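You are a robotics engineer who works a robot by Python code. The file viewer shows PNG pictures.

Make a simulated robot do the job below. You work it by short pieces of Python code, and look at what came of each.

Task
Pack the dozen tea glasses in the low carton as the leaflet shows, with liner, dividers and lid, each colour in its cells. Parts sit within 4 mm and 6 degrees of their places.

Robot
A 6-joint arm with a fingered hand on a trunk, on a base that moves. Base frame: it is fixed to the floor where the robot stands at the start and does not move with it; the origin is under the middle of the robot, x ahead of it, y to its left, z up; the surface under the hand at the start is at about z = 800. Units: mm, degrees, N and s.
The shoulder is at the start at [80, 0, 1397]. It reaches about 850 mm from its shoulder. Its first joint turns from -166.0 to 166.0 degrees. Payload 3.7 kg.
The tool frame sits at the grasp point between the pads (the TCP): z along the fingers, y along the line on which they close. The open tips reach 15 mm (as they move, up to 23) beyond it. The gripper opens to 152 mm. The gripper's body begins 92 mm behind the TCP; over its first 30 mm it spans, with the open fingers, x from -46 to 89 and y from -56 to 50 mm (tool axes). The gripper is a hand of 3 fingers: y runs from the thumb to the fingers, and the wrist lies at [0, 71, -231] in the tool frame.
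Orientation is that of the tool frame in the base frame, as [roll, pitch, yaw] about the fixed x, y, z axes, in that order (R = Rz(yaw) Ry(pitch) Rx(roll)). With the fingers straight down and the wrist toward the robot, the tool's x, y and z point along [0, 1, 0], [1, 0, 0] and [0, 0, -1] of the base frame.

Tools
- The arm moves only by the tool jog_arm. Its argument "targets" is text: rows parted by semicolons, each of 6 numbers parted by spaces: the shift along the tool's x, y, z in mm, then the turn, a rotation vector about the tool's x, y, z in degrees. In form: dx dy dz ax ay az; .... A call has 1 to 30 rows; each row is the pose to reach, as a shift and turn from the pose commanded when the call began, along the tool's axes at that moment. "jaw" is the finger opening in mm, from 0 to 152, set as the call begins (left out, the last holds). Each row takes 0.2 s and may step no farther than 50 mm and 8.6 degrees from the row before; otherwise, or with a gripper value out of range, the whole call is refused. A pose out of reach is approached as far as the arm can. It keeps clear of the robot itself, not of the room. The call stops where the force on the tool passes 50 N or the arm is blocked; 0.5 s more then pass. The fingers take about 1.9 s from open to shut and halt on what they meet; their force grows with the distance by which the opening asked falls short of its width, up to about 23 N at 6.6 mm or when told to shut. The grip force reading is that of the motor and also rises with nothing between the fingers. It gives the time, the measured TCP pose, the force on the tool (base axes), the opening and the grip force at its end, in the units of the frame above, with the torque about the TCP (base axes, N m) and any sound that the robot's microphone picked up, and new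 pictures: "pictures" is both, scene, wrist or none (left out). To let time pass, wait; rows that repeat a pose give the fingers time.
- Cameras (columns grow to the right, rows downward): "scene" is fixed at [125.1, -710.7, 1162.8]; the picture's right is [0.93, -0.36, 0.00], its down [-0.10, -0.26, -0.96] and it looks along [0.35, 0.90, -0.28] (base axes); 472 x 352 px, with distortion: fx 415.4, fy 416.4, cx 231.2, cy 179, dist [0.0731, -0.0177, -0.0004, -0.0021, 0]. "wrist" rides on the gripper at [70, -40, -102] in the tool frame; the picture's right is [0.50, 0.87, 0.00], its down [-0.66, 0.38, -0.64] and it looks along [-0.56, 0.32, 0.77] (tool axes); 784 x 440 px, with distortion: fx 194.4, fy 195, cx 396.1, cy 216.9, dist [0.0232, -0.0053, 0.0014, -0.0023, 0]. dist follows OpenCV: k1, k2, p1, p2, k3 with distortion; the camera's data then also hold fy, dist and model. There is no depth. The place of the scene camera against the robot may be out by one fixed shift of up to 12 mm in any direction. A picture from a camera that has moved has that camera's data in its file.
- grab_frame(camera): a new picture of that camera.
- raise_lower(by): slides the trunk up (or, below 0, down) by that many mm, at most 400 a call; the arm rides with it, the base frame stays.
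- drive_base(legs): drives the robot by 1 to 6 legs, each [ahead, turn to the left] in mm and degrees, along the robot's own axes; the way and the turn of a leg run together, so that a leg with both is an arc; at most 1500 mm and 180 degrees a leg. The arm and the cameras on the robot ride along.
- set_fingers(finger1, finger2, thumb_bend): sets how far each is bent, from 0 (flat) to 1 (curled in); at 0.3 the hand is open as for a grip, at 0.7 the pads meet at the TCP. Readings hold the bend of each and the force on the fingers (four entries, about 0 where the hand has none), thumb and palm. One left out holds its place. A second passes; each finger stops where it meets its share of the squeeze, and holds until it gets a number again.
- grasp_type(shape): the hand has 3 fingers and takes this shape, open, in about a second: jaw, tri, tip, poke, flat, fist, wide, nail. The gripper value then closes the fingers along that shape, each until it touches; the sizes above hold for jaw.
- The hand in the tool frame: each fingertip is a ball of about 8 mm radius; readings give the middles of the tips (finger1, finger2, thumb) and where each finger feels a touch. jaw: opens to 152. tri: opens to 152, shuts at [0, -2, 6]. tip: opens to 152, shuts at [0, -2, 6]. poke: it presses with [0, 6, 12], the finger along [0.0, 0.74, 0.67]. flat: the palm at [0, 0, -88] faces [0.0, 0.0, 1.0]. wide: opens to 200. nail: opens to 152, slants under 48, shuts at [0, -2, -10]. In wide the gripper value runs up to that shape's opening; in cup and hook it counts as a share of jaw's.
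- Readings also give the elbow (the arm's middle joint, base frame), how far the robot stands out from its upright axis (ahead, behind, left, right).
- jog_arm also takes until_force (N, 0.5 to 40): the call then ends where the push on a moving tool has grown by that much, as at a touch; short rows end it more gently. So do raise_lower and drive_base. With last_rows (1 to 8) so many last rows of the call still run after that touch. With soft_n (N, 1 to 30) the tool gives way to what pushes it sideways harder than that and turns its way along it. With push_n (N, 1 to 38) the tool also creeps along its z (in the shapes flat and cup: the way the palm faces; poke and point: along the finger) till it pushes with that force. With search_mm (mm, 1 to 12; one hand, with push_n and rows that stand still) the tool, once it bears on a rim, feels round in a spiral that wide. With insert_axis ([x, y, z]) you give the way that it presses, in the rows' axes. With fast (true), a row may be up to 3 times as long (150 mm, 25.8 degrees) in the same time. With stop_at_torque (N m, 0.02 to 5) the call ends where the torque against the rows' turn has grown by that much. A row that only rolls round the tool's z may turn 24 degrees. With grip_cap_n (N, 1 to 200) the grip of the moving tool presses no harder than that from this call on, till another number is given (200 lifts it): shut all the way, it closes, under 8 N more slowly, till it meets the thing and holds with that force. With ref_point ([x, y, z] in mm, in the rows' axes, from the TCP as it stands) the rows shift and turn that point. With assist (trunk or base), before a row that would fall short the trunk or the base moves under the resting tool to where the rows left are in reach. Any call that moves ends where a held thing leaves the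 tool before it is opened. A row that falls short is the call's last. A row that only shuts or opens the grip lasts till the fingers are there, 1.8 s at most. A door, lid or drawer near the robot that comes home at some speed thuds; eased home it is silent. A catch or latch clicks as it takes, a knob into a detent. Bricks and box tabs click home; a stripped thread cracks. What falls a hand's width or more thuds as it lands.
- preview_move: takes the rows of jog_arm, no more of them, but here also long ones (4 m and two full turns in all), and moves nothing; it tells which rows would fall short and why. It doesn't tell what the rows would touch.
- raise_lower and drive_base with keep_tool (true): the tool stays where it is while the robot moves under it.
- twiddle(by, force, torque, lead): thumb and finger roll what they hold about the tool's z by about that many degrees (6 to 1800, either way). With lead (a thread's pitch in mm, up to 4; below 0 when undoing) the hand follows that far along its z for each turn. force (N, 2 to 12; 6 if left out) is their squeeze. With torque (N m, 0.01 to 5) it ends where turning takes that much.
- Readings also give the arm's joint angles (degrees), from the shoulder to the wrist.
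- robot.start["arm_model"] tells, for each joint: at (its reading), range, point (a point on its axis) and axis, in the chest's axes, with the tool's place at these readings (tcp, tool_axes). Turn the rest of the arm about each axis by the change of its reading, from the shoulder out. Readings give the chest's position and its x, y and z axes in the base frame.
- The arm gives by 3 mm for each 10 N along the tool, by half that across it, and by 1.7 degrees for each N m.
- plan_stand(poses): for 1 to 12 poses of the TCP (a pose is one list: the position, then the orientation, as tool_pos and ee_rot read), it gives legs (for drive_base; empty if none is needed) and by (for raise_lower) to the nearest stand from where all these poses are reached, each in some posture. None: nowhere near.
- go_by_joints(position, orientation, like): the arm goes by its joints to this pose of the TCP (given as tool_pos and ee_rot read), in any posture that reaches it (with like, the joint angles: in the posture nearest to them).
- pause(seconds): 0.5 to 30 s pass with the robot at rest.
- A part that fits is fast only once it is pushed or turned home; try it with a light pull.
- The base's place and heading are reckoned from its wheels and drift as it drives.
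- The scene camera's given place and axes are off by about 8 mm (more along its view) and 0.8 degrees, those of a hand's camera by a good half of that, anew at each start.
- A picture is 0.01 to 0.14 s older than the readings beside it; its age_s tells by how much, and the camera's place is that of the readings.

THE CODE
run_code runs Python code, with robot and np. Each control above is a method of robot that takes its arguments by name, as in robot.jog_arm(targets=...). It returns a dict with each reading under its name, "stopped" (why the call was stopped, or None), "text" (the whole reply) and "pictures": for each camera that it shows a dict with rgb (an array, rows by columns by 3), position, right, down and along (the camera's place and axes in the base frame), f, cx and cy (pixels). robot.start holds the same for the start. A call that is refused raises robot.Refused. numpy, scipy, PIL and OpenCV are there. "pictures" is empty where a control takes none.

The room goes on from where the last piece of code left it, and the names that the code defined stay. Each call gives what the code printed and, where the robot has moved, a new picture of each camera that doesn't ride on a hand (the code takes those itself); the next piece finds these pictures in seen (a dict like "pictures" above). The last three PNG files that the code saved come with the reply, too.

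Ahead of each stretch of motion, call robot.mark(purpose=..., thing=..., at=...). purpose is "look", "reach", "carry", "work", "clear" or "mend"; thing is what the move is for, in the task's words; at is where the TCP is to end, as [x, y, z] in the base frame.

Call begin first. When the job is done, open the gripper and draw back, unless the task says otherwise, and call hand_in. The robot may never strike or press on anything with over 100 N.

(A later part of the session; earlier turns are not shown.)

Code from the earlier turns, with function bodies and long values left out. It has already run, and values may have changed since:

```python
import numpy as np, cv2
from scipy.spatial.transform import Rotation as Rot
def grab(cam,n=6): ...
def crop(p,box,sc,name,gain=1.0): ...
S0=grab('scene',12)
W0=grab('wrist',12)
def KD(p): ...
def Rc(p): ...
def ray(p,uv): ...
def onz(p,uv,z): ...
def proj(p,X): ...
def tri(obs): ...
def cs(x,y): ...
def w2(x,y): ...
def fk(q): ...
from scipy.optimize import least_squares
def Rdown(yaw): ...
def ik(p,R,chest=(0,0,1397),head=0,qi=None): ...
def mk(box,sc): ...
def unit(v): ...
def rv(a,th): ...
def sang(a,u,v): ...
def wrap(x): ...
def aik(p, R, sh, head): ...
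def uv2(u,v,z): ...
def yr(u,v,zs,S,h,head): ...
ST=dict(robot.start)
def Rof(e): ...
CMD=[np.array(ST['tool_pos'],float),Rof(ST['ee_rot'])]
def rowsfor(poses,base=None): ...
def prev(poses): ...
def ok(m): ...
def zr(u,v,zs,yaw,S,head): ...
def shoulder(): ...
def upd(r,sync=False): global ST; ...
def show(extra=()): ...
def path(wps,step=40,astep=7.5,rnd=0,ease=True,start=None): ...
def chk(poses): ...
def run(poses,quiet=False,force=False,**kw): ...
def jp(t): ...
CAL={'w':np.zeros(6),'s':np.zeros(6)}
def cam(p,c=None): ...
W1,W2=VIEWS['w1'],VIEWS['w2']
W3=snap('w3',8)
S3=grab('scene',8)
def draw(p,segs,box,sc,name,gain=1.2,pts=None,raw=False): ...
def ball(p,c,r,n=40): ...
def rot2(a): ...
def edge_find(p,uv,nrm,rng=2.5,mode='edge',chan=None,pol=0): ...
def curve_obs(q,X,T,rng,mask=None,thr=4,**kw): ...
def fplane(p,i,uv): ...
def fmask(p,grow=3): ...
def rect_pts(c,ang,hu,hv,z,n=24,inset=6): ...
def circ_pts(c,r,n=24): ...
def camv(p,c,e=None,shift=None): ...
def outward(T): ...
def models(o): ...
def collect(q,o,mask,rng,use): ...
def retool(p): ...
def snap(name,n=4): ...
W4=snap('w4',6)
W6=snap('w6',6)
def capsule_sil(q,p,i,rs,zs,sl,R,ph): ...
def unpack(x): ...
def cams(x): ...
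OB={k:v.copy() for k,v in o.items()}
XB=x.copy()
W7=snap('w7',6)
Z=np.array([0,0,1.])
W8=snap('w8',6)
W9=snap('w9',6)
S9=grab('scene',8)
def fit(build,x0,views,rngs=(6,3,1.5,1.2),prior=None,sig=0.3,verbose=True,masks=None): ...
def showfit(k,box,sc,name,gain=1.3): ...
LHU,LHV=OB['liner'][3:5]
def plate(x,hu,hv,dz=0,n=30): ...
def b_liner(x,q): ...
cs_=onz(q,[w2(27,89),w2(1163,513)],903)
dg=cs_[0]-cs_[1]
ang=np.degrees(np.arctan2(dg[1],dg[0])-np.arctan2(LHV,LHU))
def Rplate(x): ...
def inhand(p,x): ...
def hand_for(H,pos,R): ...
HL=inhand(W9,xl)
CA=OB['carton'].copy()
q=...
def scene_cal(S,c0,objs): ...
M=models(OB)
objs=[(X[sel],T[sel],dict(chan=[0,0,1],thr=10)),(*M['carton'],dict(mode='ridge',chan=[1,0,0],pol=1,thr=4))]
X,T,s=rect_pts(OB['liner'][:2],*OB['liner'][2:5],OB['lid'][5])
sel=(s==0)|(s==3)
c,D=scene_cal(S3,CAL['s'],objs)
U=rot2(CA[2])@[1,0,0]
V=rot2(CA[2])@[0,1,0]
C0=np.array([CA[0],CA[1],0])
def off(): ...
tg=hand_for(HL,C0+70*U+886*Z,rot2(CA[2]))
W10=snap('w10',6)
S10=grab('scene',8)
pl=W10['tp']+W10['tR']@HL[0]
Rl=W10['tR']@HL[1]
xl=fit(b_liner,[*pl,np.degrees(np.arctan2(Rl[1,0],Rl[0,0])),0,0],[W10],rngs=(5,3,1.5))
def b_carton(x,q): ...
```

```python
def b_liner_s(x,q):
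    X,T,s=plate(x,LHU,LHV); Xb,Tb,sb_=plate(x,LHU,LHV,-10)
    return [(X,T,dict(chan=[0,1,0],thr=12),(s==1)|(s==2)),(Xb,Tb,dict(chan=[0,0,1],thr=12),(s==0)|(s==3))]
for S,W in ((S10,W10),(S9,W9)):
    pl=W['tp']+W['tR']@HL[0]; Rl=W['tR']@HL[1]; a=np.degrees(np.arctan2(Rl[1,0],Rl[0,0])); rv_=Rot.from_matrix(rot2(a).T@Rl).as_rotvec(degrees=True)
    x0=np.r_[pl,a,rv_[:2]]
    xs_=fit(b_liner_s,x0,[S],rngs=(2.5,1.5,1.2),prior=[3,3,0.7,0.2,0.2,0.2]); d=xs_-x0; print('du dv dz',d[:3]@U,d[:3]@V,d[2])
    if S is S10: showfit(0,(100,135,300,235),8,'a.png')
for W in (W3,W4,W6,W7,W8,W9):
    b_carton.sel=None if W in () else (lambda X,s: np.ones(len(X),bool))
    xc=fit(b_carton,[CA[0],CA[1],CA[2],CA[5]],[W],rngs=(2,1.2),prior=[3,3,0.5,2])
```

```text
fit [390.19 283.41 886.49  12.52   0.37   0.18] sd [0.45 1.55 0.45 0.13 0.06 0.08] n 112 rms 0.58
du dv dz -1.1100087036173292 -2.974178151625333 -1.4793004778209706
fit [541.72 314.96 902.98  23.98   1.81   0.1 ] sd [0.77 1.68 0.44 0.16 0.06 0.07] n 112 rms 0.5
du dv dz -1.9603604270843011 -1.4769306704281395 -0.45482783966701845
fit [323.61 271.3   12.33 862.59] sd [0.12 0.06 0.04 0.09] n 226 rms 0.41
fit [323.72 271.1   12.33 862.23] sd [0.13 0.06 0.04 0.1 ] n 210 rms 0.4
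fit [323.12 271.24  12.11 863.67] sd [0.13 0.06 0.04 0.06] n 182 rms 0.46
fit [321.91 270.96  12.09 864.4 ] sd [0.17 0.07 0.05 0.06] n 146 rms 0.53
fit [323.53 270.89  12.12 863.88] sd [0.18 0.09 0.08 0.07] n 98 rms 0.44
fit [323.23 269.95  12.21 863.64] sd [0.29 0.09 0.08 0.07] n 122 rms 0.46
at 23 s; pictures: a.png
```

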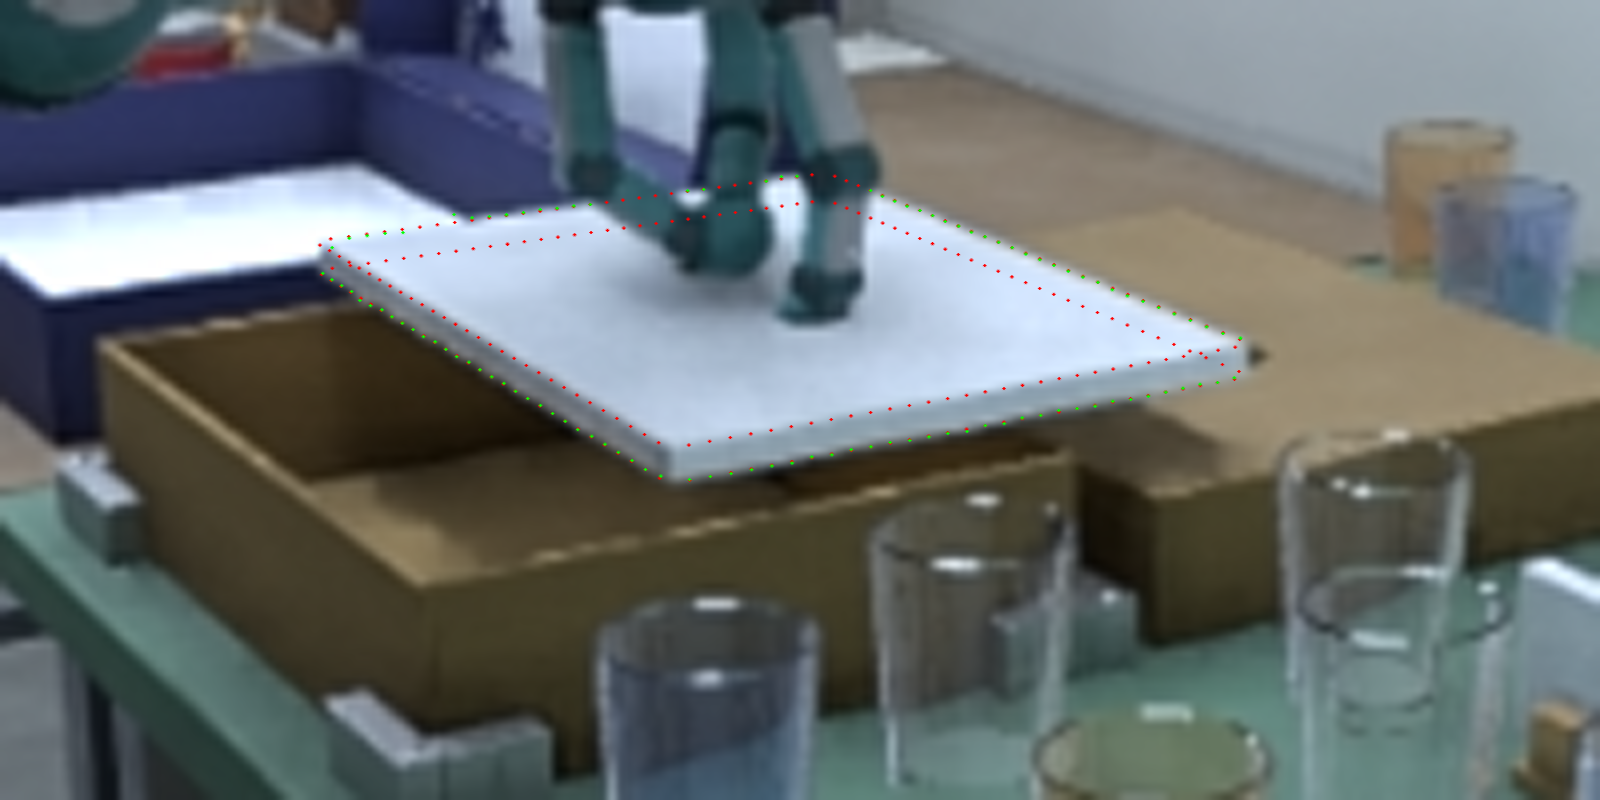

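```python
CMD[0]=CMD[0]+np.array([-0.8,-0.6,1.5])
CA[:3]=[323.2,271.1,12.22]; CA[5]=863.3
U=rot2(CA[2])@[1,0,0]; V=rot2(CA[2])@[0,1,0]; C0=np.array([CA[0],CA[1],0]); RC=rot2(CA[2])
ps=path([hand_for(HL,C0+881*Z,RC)],step=22)+[hand_for(HL,C0+z*Z,RC) for z in (879,876,873,870,867,865)]
run(ps)
W11=snap('w11',6); S11=grab('scene',6)
pl=W11['tp']+W11['tR']@HL[0]
xl=fit(b_liner,[*pl,CA[2],0,0],[W11],rngs=(5,3,1.5)); print(inhand(W11,xl))
crop(W11,(0,0,784,440),2,'b.png',1.2); crop(S11,(100,135,300,245),8,'a.png',1.3)
```

```text
t 25.2 pos [309.0, 281.4, 863.1] rot [178.8, -1.0, -30.1] F [0.1, 0.4, 0.8] T [-0.02, -0.01, 0.02] w 35.3 gf 5.1 stop None
   bend [0.53, 0.85, 0.64] ff [4.5, 0.0, 0.0, 0.1, 4.5, 0.1] tips [[33.2, 19.0, 10.5], [11.2, -7.3, -18.3], [-0.1, -17.8, 5.1]] chest [52.6, 11.5, 1396.9]
   > touch: [[31.1, 16.5, 10.1], -, [2.0, -15.3, 5.7]]
   > joints allow a turn about the tool's z of: [0.0, -90.0]
fit [323.31 272.31 862.33  11.98   0.21   0.6 ] sd [0.1  0.23 0.04 0.05 0.07 0.04] n 52 rms 0.34
(array([16.93,  0.67,  1.08]), array([[ 0.74, -0.67,  0.03],
       [-0.67, -0.74,  0.02],
       [ 0.01, -0.03, -1.  ]]))
at 25 s; pictures: scene, b.png, a.png
```

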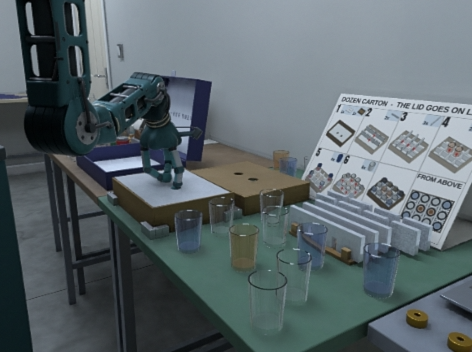

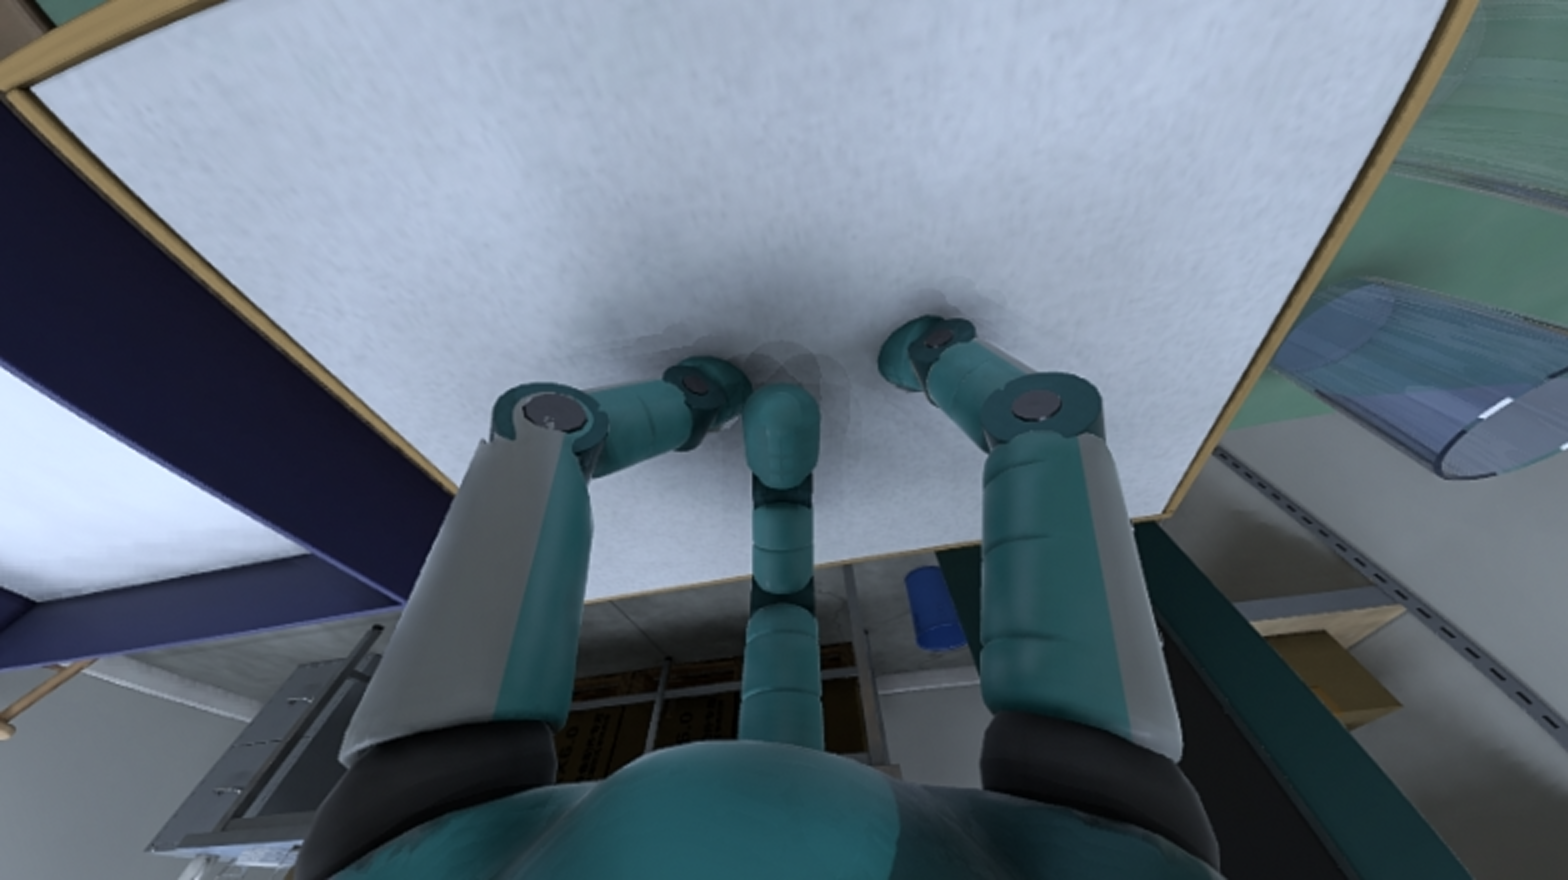

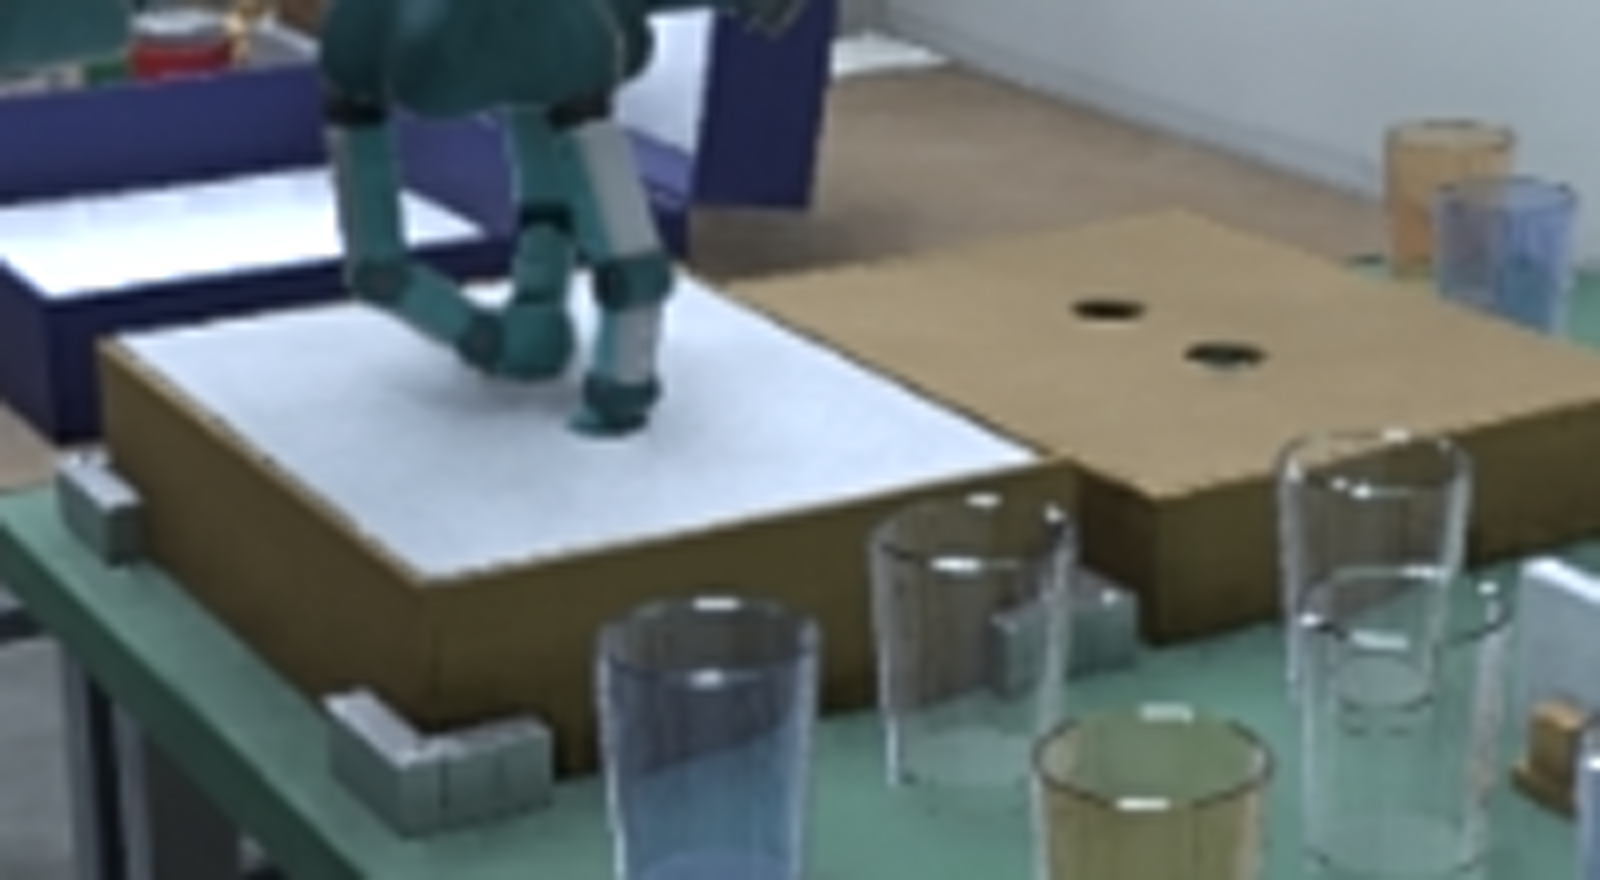

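```python
b_carton.sel=None
xc=fit(b_carton,[CA[0],CA[1],CA[2],CA[5]],[W11],rngs=(3,2,1.2),prior=[3,3,0.5,2])
C1=C0-0.3*U
run([hand_for(HL,C1+z*Z,RC) for z in (860,855,850,845,840,835,831,827,824,822,820,818,816,814,812,810)],until_force=3)
W12=snap('w12',6)
pl=W12['tp']+W12['tR']@HL[0]
xl=fit(b_liner,[*pl,CA[2],0,0],[W12],rngs=(5,3,1.5)); print(inhand(W12,xl))
xc=fit(b_carton,[CA[0],CA[1],CA[2],CA[5]],[W12],rngs=(3,2,1.2),prior=[3,3,0.5,2])
crop(W12,(0,0,784,440),2,'b.png',1.2)
```

```text
fit [327.82 273.07  12.13 863.73] sd [0.09 0.04 0.05 0.03] n 101 rms 0.6
t 28.0 pos [309.1, 278.4, 822.1] rot [178.7, -1.1, -29.8] F [-0.3, -2.5, 0.9] T [0.04, -0.03, 0.14] w 38.5 gf 2.9 stop stopped in row 11: the force on the tool changed by as much as was asked; the commanded pose now lies on the row's line, as far along as the tool got
   bend [0.54, 0.85, 0.61] ff [3.4, 0.0, 0.1, 0.0, 4.5, 0.1] tips [[32.1, 17.4, 8.4], [11.2, -7.3, -18.3], [0.4, -23.9, 6.0]] chest [50.6, 10.5, 1398.2]
   > touch: [[29.1, 17.7, 10.4], -, [5.5, -32.2, 1.9]]
   > joints allow a turn about the tool's z of: [0.0, -100.0]
   > stopped in row 11: the force on the tool changed by as much as was asked; the commanded pose now lies on the row's line, as far along as the tool got
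fit [325.38 272.6  820.9   12.27  -1.27   2.28] sd [0.1  0.21 0.04 0.04 0.07 0.04] n 52 rms 0.35
(array([16.98, -3.09,  1.46]), array([[ 0.74, -0.67,  0.03],
       [-0.67, -0.74, -0.02],
       [ 0.04, -0.01, -1.  ]]))
fit [324.89 272.48  12.43 864.1 ] sd [0.12 0.05 0.09 0.02] n 75 rms 0.75
at 28 s; pictures: scene, b.png
```

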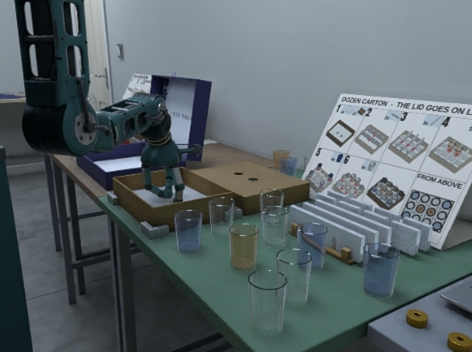

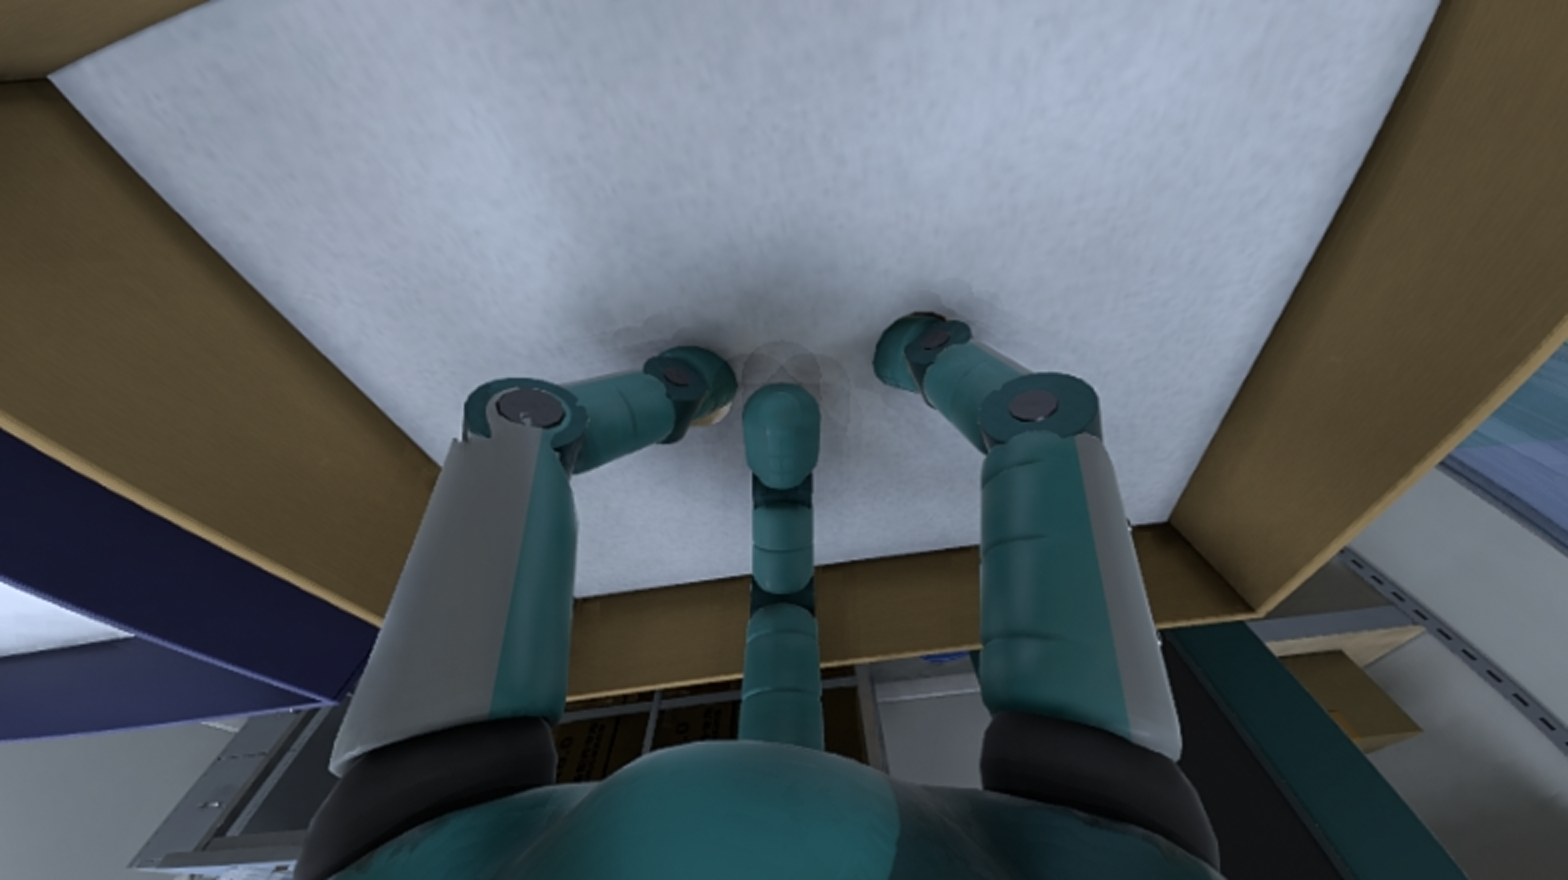

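```python
print(ST['chest axes'],ST['robot x, y, heading'],ST['joint angles'],ST['elbow'],ST['trunk travel left (down, up)'])
robot.mark(purpose='clear',thing='liner',at=[309,280,900])
r=robot.set_fingers(finger1=0.51,thumb_bend=0.60); upd(r); show()
print(ST['chest axes'],ST['robot x, y, heading'],ST['joint angles'])
W13=snap('w13',6)
xl=fit(b_liner,xl,[W13],rngs=(8,5,3,1.5)); print(inhand(W13,xl))
crop(W13,(0,0,784,440),2,'b.png',1.2)
```

```text
[[0.9031, 0.4293, 0.0005], [-0.4293, 0.9031, 0.0005], [-0.0002, -0.0007, 1.0]] [47.7, 7.0, 25.4] [-25.1, -11.1, 0.0, 108.5, 6.0, -59.1, 168.7] [103.1, 21.5, 1055.7] [-757.0, 83.0]
t 29.3 pos [309.9, 281.0, 822.5] rot [178.9, -1.0, -30.0] F [-1.1, 0.3, 0.6] T [-0.06, -0.02, 0.03] w 44.1 gf 1.2 stop None
   bend [0.51, 0.85, 0.63] ff [1.4, 0.0, 0.0, 0.1, 1.1, 0.1] tips [[38.7, 22.0, 10.0], [11.2, -7.3, -18.3], [0.0, -24.0, 7.0]] chest [52.4, 11.0, 1396.8]
   > mean force: [-2.05, -1.14, 0.82]
   > touch: [[34.9, 17.2, 13.2], -, [6.1, -21.0, 8.3]]
[[0.9032, 0.4293, 0.0], [-0.4293, 0.9032, 0.0], [0.0, 0.0, 1.0]] [47.7, 7.1, 25.4] [-25.1, -11.0, 0.0, 108.4, 6.0, -58.9, 168.8]
fit [325.97 271.9  814.44  12.2    0.02  -0.15] sd [0.11 0.21 0.04 0.05 0.07 0.05] n 52 rms 0.34
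(array([18.32, -0.32,  8.38]), array([[ 0.74, -0.67,  0.02],
       [-0.67, -0.74,  0.02],
       [-0.  , -0.03, -1.  ]]))
at 29 s; pictures: scene, b.png
```

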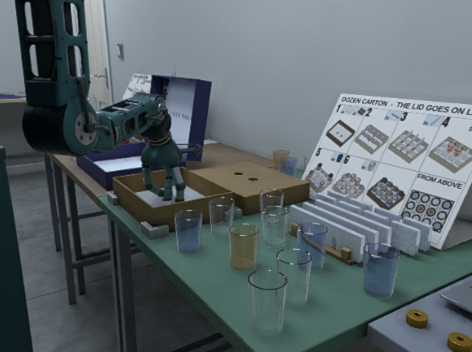

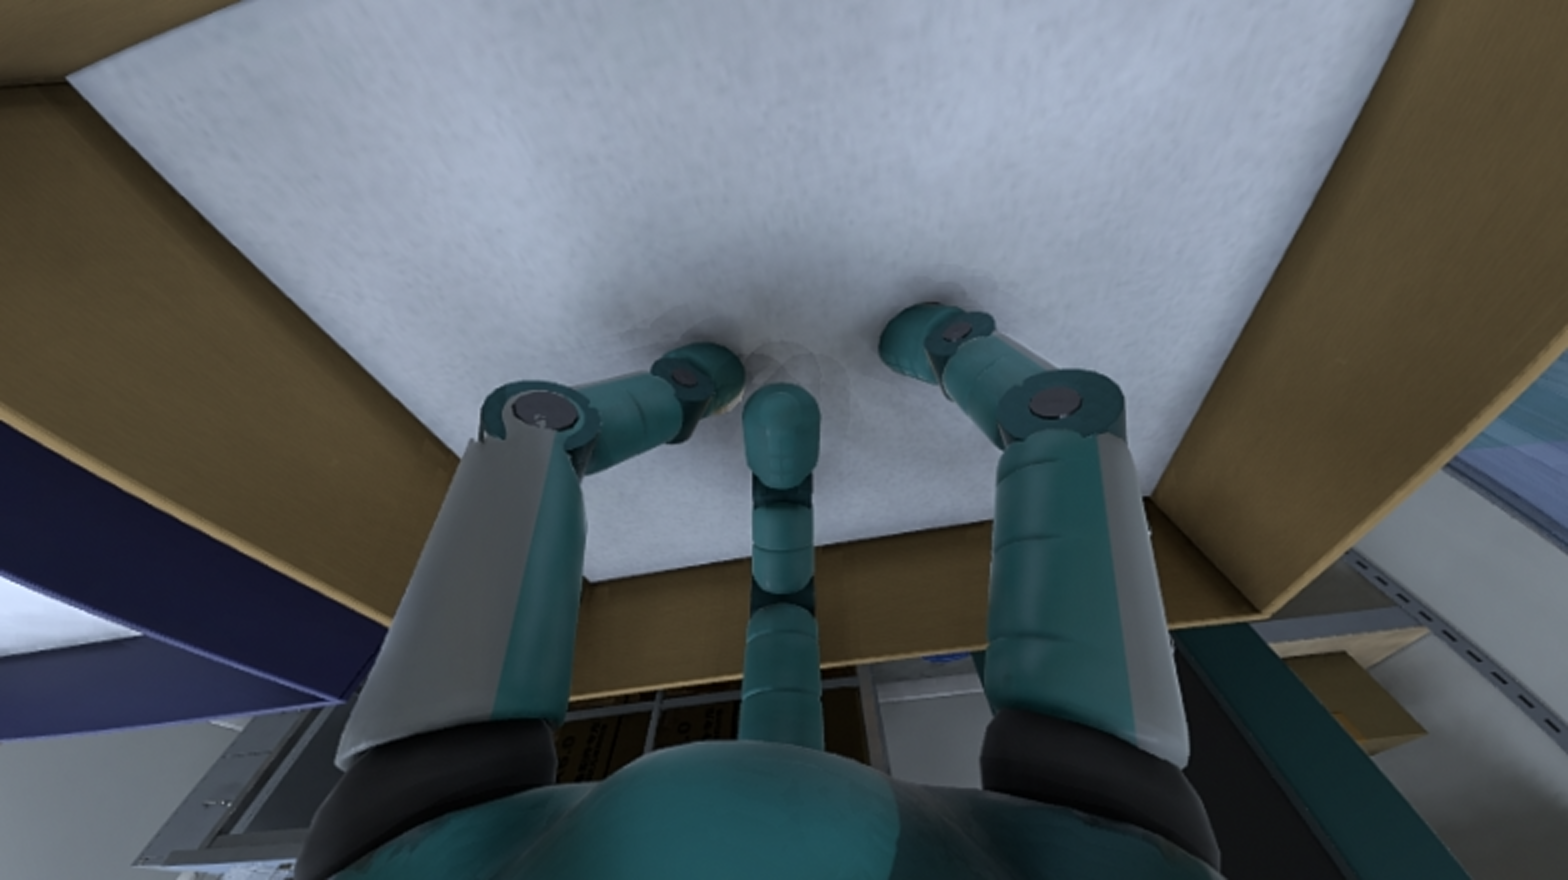

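```python
crop(W3,(560,0,784,200),7,'a.png',1.4)
crop(W1,(425,175,535,280),12,'b.png',1.4)
crop(W9,(600,0,784,240),6,'c.png',1.4)
```

```text
at 29 s; pictures: a.png, b.png, c.png
```

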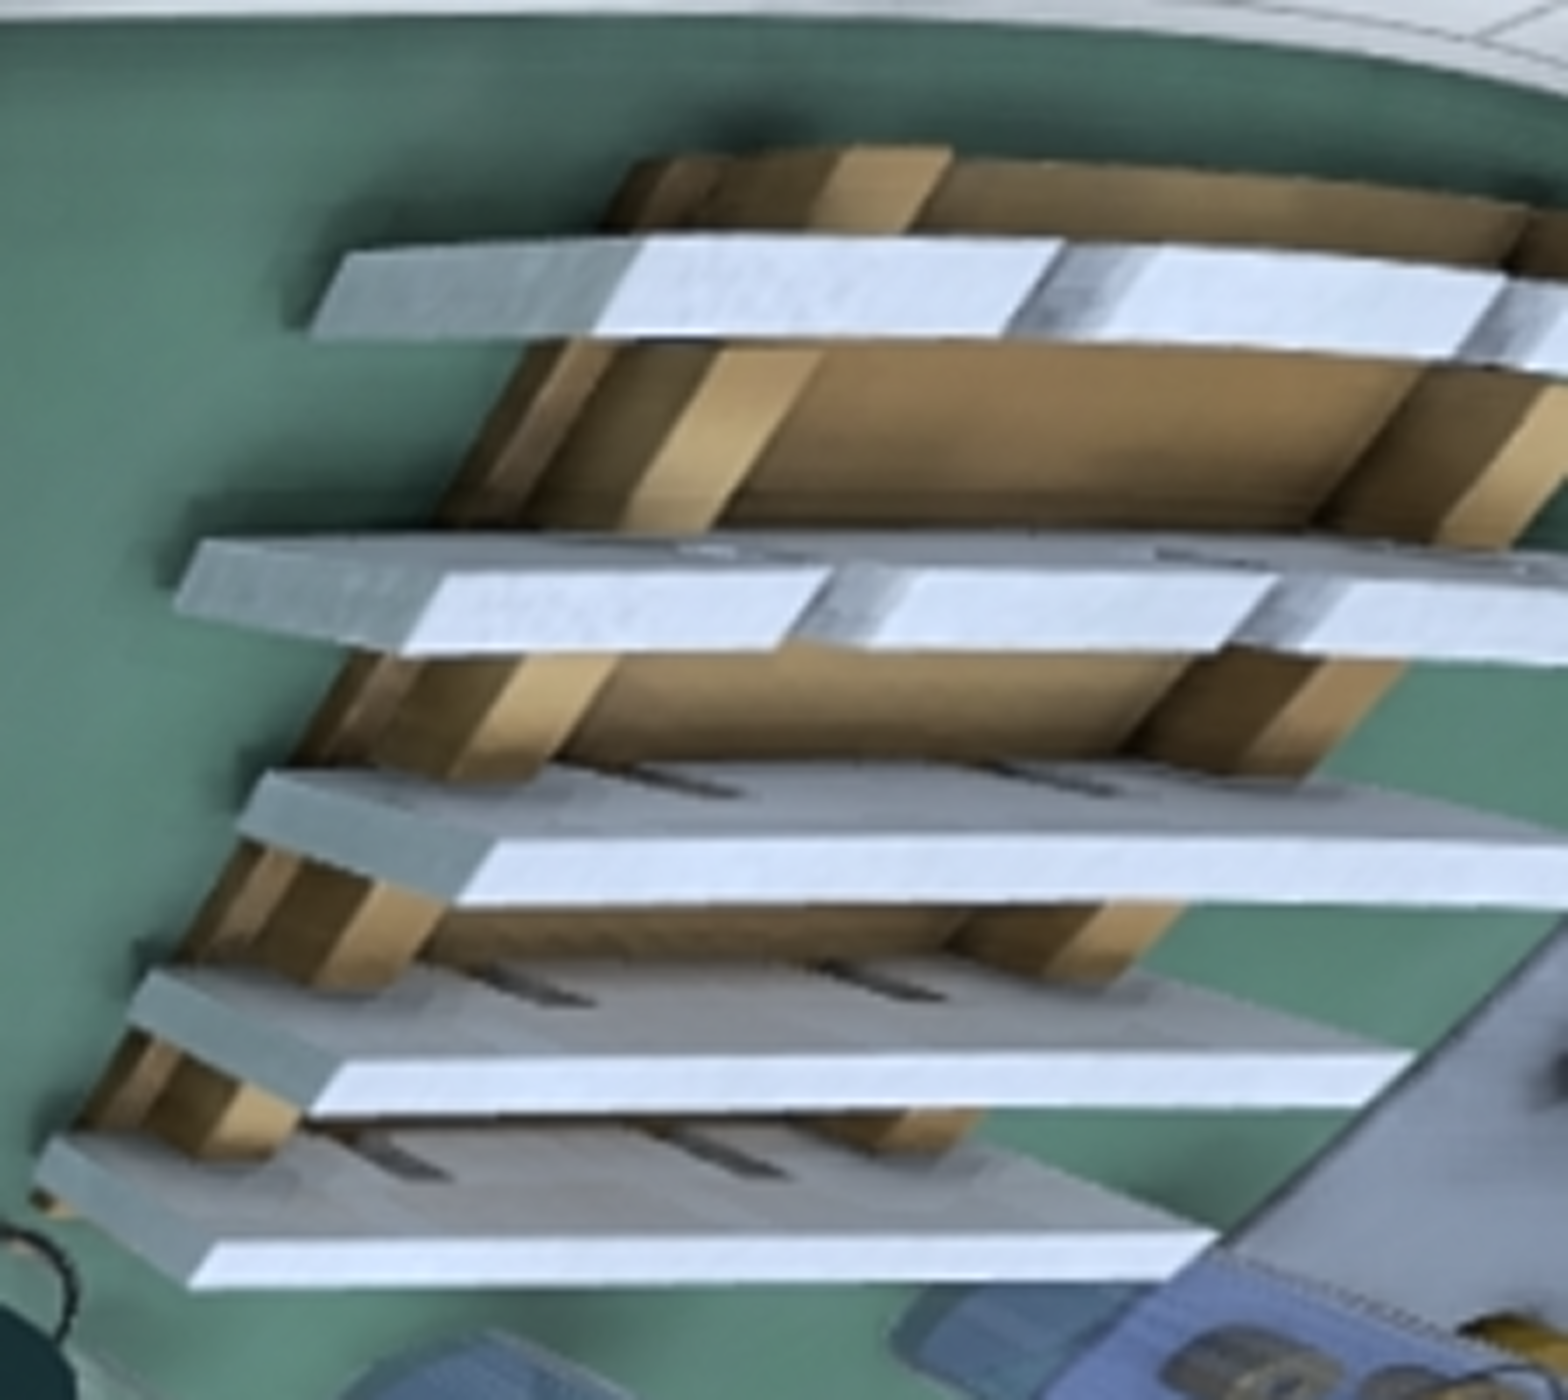

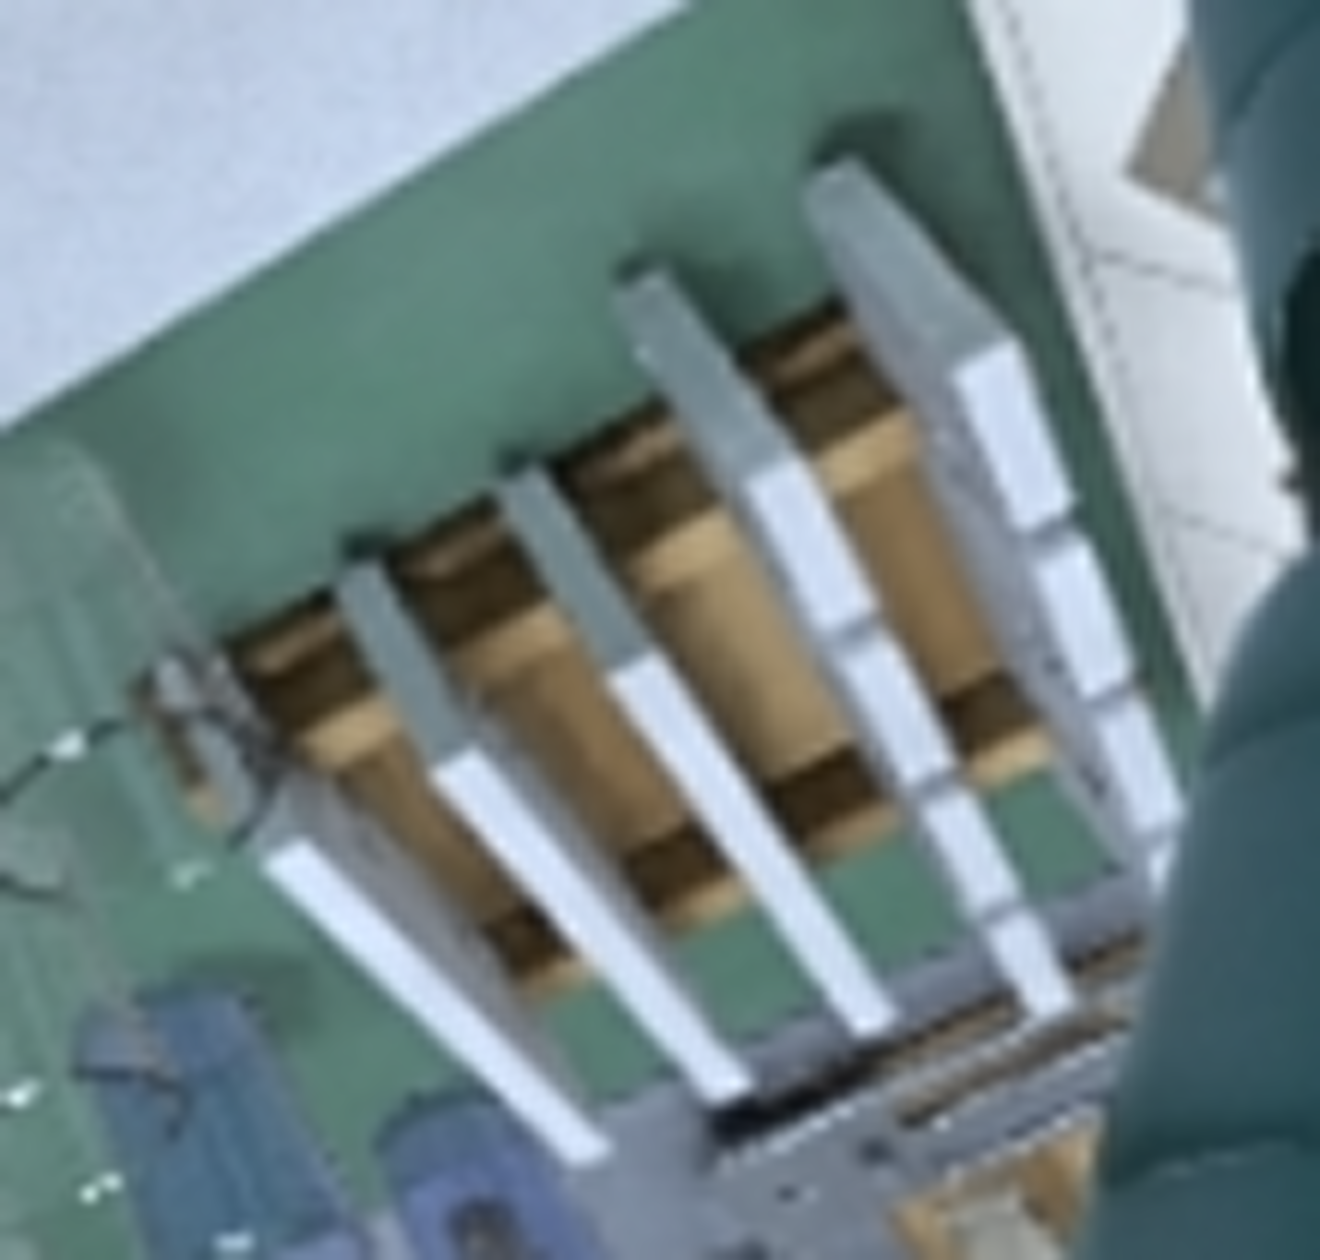

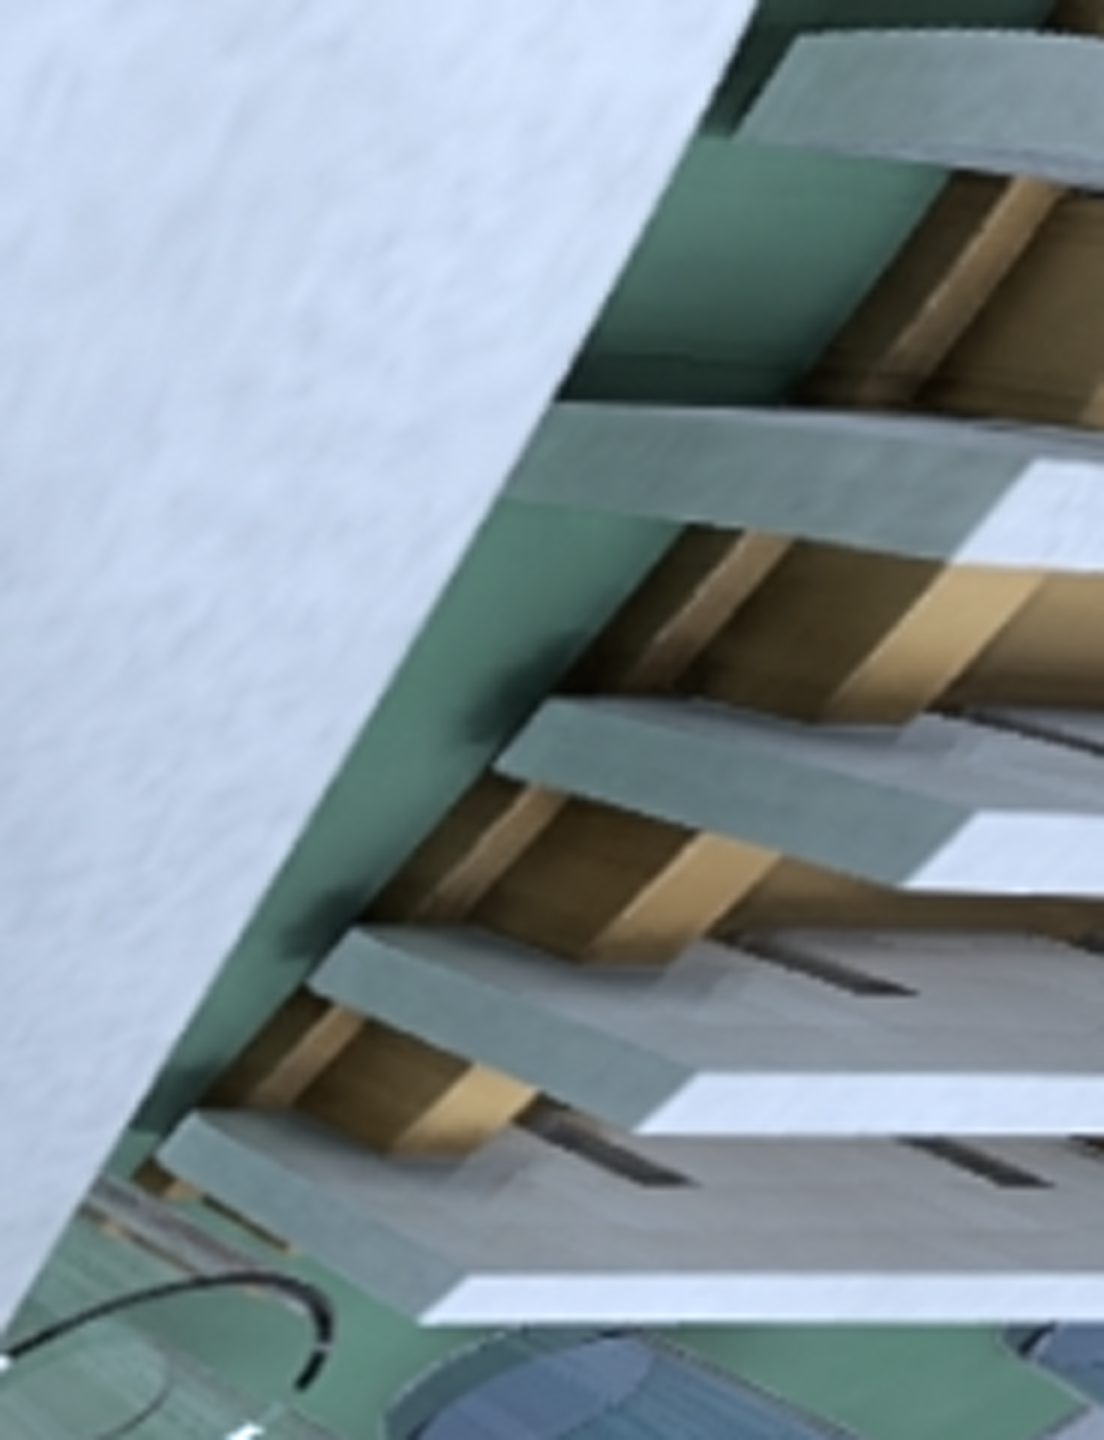

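```python
c_,sh_,o_,E_=unpack(XB)
Q1=camv(W1,c_,E_[1],sh_); Q0=camv(W0,c_,E_[0],sh_); Q3=camv(W3,c_,E_[3]); Q9=cam(W9); QS=cam(S0)
def uvz(X): X=np.array(X); return np.array([(X-C0)@U,(X-C0)@V,X[2]])
def W(u,v,z): return C0+u*U+v*V+z*Z
a3=mk((560,0),7); a1=mk((425,175),12); a9=mk((600,0),6)
P={'S1 top L near':[(Q3,a3(188,1288)),(Q1,a1(263,862)),(Q9,a9(420,1324))],'S1 top L far':[(Q3,a3(222,1238)),(Q1,a1(303,840)),(Q9,a9(468,1275))],
'S1 top R near':[(Q3,a3(1168,1280)),(Q1,a1(577,1166))],'S1 top R far':[(Q3,a3(1218,1232)),(Q1,a1(610,1148))],'S1 bot L far':[(Q3,a3(55,1135)),(Q9,a9(192,1108))],
'S2 top L near':[(Q3,a3(308,1117)),(Q1,a1(432,772)),(Q9,a9(635,1134))],'S2 top L far':[(Q3,a3(346,1057)),(Q1,a1(475,748)),(Q9,a9(697,1073))],'S2 top R far':[(Q3,a3(1418,1052)),(Q1,a1(752,1082))],'S2 bot L far':[(Q3,a3(153,968)),(Q9,a9(356,926)),(Q1,a1(378,560))],
'S3 top L near':[(Q3,a3(455,907)),(Q1,a1(610,675)),(Q9,a9(900,887))],'S3 top L far':[(Q3,a3(498,838)),(Q1,a1(657,652)),(Q9,a9(975,812))],'S3 bot L far':[(Q3,a3(270,772)),(Q9,a9(550,698)),(Q1,a1(540,463))],
'L1 top L near':[(Q3,a3(400,655)),(Q1,a1(748,483)),(Q9,a9(948,560))],'L1 top L far':[(Q3,a3(445,574)),(Q1,a1(800,458)),(Q9,a9(1035,460))],'L1 bot L far':[(Q3,a3(203,540)),(Q1,a1(665,268))],
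'L1 slot1 a':[(Q3,a3(832,567)),(Q1,a1(872,612))],'L1 slot1 b':[(Q3,a3(915,567)),(Q1,a1(880,628))],'L1 slot2 a':[(Q3,a3(1278,575)),(Q1,a1(950,775))],'L1 slot2 b':[(Q3,a3(1350,578)),(Q1,a1(957,787))],
'L2 top L near':[(Q3,a3(595,335)),(Q1,a1(955,372))],'L2 top L far':[(Q3,a3(645,236)),(Q1,a1(1012,340))],'L2 bot L far':[(Q3,a3(350,252)),(Q1,a1(855,155))]}
for k,v in P.items():
    X,e=tri(v); print('%-14s'%k,uvz(X),np.abs(e).max())
print('slot in short', [uvz(onz(Q9,a9(*t),835)) for t in ((640,1187),(700,1185),(865,993),(920,993))])
```

```text
S1 top L near  [ 162.2  -261.74  859.84] 1.0
S1 top L far   [ 170.72 -264.88  857.34] 1.3
S1 top R near  [ 160.8  -459.72  856.01] 0.5
S1 top R far   [ 169.36 -465.59  852.73] 0.3
S1 bot L far   [ 172.61 -263.06  811.36] 0.0
S2 top L near  [ 197.88 -261.34  860.07] 1.1
S2 top L far   [ 207.13 -263.2   858.36] 1.3
S2 top R far   [ 206.65 -464.93  853.12] 0.5
S2 bot L far   [ 207.77 -264.11  810.2 ] 1.1
S3 top L near  [ 233.65 -261.95  859.4 ] 1.2
S3 top L far   [ 243.12 -262.29  859.02] 1.4
S3 bot L far   [ 243.19 -265.6   808.72] 1.3
L1 top L near  [ 269.29 -228.2   859.54] 1.3
L1 top L far   [ 278.67 -228.    859.81] 1.2
L1 bot L far   [ 279.64 -231.99  807.7 ] 0.4
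L1 slot1 a     [ 278.74 -289.26  854.86] 0.5
L1 slot1 b     [ 278.91 -308.67  848.34] 0.5
L1 slot2 a     [ 278.19 -357.19  856.19] 1.1
L1 slot2 b     [ 278.41 -376.42  850.61] 0.1
L2 top L near  [ 305.57 -232.55  855.86] 0.2
L2 top L far   [ 315.15 -231.13  856.47] 0.2
L2 bot L far   [ 316.12 -234.15  805.59] 0.5
slot in short [array([ 170.52, -320.99,  835.  ]), array([ 170.9 , -331.42,  835.  ]), array([ 206.86, -321.76,  835.  ]), array([ 206.96, -331.1 ,  835.  ])]
at 29 s; pictures: none, as the robot has not moved
```

```python
sh,hd=shoulder()
def hr(p,yaw,sh=None,hd=None):
    s,h_=shoulder(); sh=s if sh is None else sh; hd=h_ if hd is None else hd
    hs=[h for h in range(1100,1481,5) if ok(aik(p,Rdown(yaw),[sh[0],sh[1],h],hd)[1]) and aik(p,Rdown(yaw),[sh[0],sh[1],h],hd)[0][6]>0]
    return (hs[0],hs[-1]) if hs else None
YL=CA[2]-30
for nm,u,v in (('L2',314,-332),('L1',278,-332),('c far',38,28),('c near',-30,28)):
    print(nm,W(u,v,0)[:2],[(z,hr(W(u,v,z),YL)) for z in (858,880,935,960)])
for nm,u,v,y in (('S3',234,-360,CA[2]-90),('S1',162,-360,CA[2]-90),('c l',0,64,CA[2]),('c r',0,-72,CA[2])):
    print(nm,W(u,v,0)[:2],[(z,hr(W(u,v,z),y)) for z in (858,880,935,960)])
```

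```text
L2 [700.36  13.09] [(858, (1100, 1295)), (880, (1100, 1320)), (935, (1125, 1375)), (960, (1150, 1400))]
L1 [665.17   5.47] [(858, (1140, 1370)), (880, (1160, 1390)), (935, (1215, 1445)), (960, (1240, 1470))]
c far [354.41 306.51] [(858, (1200, 1480)), (880, (1220, 1480)), (935, (1275, 1480)), (960, (1300, 1480))]
c near [287.95 292.12] [(858, (1220, 1480)), (880, (1240, 1480)), (935, (1295, 1480)), (960, (1320, 1480))]
S3 [628.1  -31.21] [(858, (1100, 1480)), (880, (1100, 1480)), (935, (1140, 1480)), (960, (1165, 1480))]
S1 [557.73 -46.45] [(858, (1145, 1480)), (880, (1165, 1480)), (935, (1220, 1480)), (960, (1245, 1480))]
c l [309.65 333.65] [(858, (1225, 1480)), (880, (1250, 1480)), (935, (1305, 1480)), (960, (1330, 1480))]
c r [338.44 200.73] [(858, (1305, 1480)), (880, (1325, 1480)), (935, (1380, 1480)), (960, (1405, 1480))]
at 29 s; pictures: none, as the robot has not moved
```

```python
CMD[0]=np.array([309.3,279.8,822.3]); 
r=robot.set_fingers(finger1=0.485); upd(r); show()
R_=CMD[1]; p0=CMD[0]+R_@np.array([-3,-0.5,0])
run([(p0+dz*Z,R_) for dz in (0.5,4,12,28,50,72,88,92)])
W14=snap('w14',6); S14=grab('scene',6)
xl=fit(b_liner,xl,[W14],rngs=(4,3,1.5))
xc=fit(b_carton,[CA[0],CA[1],CA[2],CA[5]],[W14],rngs=(3,2,1.2),prior=[3,3,0.5,2])
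showfit(0,(0,0,784,440),2,'b.png',1.2)
```

```text
t 30.6 pos [309.7, 280.9, 822.4] rot [178.8, -1.0, -30.1] F [-1.3, -0.1, -0.6] T [-0.01, -0.01, 0.01] w 48.8 gf 0.4 stop None
   bend [0.49, 0.85, 0.6] ff [0.1, 0.0, 0.0, 0.0, 0.8, 0.0] tips [[41.7, 23.3, 10.6], [11.2, -7.3, -18.3], [0.2, -26.0, 5.8]] chest [52.3, 11.0, 1396.8]
   > mean force: [-1.03, 0.04, -0.06]
   > touch: [-, -, [5.3, -32.8, 9.1]]
t 32.6 pos [305.8, 280.9, 914.5] rot [178.8, -1.0, -29.9] F [0.4, -0.2, 0.1] T [0.01, -0.02, 0.0] w 52.1 gf 0.0 stop None
   bend [0.48, 0.85, 0.61] ff [0.0, 0.0, 0.0, 0.1, 0.0, 0.0] tips [[42.6, 25.4, 6.1], [11.2, -7.3, -18.3], [-0.5, -27.0, 6.8]] chest [52.4, 11.1, 1396.8]
   > joints allow a turn about the tool's z of: [0.0, -70.0]
fit [325.34 270.53 813.95  12.37  -0.1   -0.21] sd [0.11 0.22 0.07 0.06 0.14 0.1 ] n 62 rms 0.36
fit [323.91 270.46  12.74 863.8 ] sd [0.06 0.03 0.03 0.03] n 125 rms 0.9
at 33 s; pictures: scene, b.png
```

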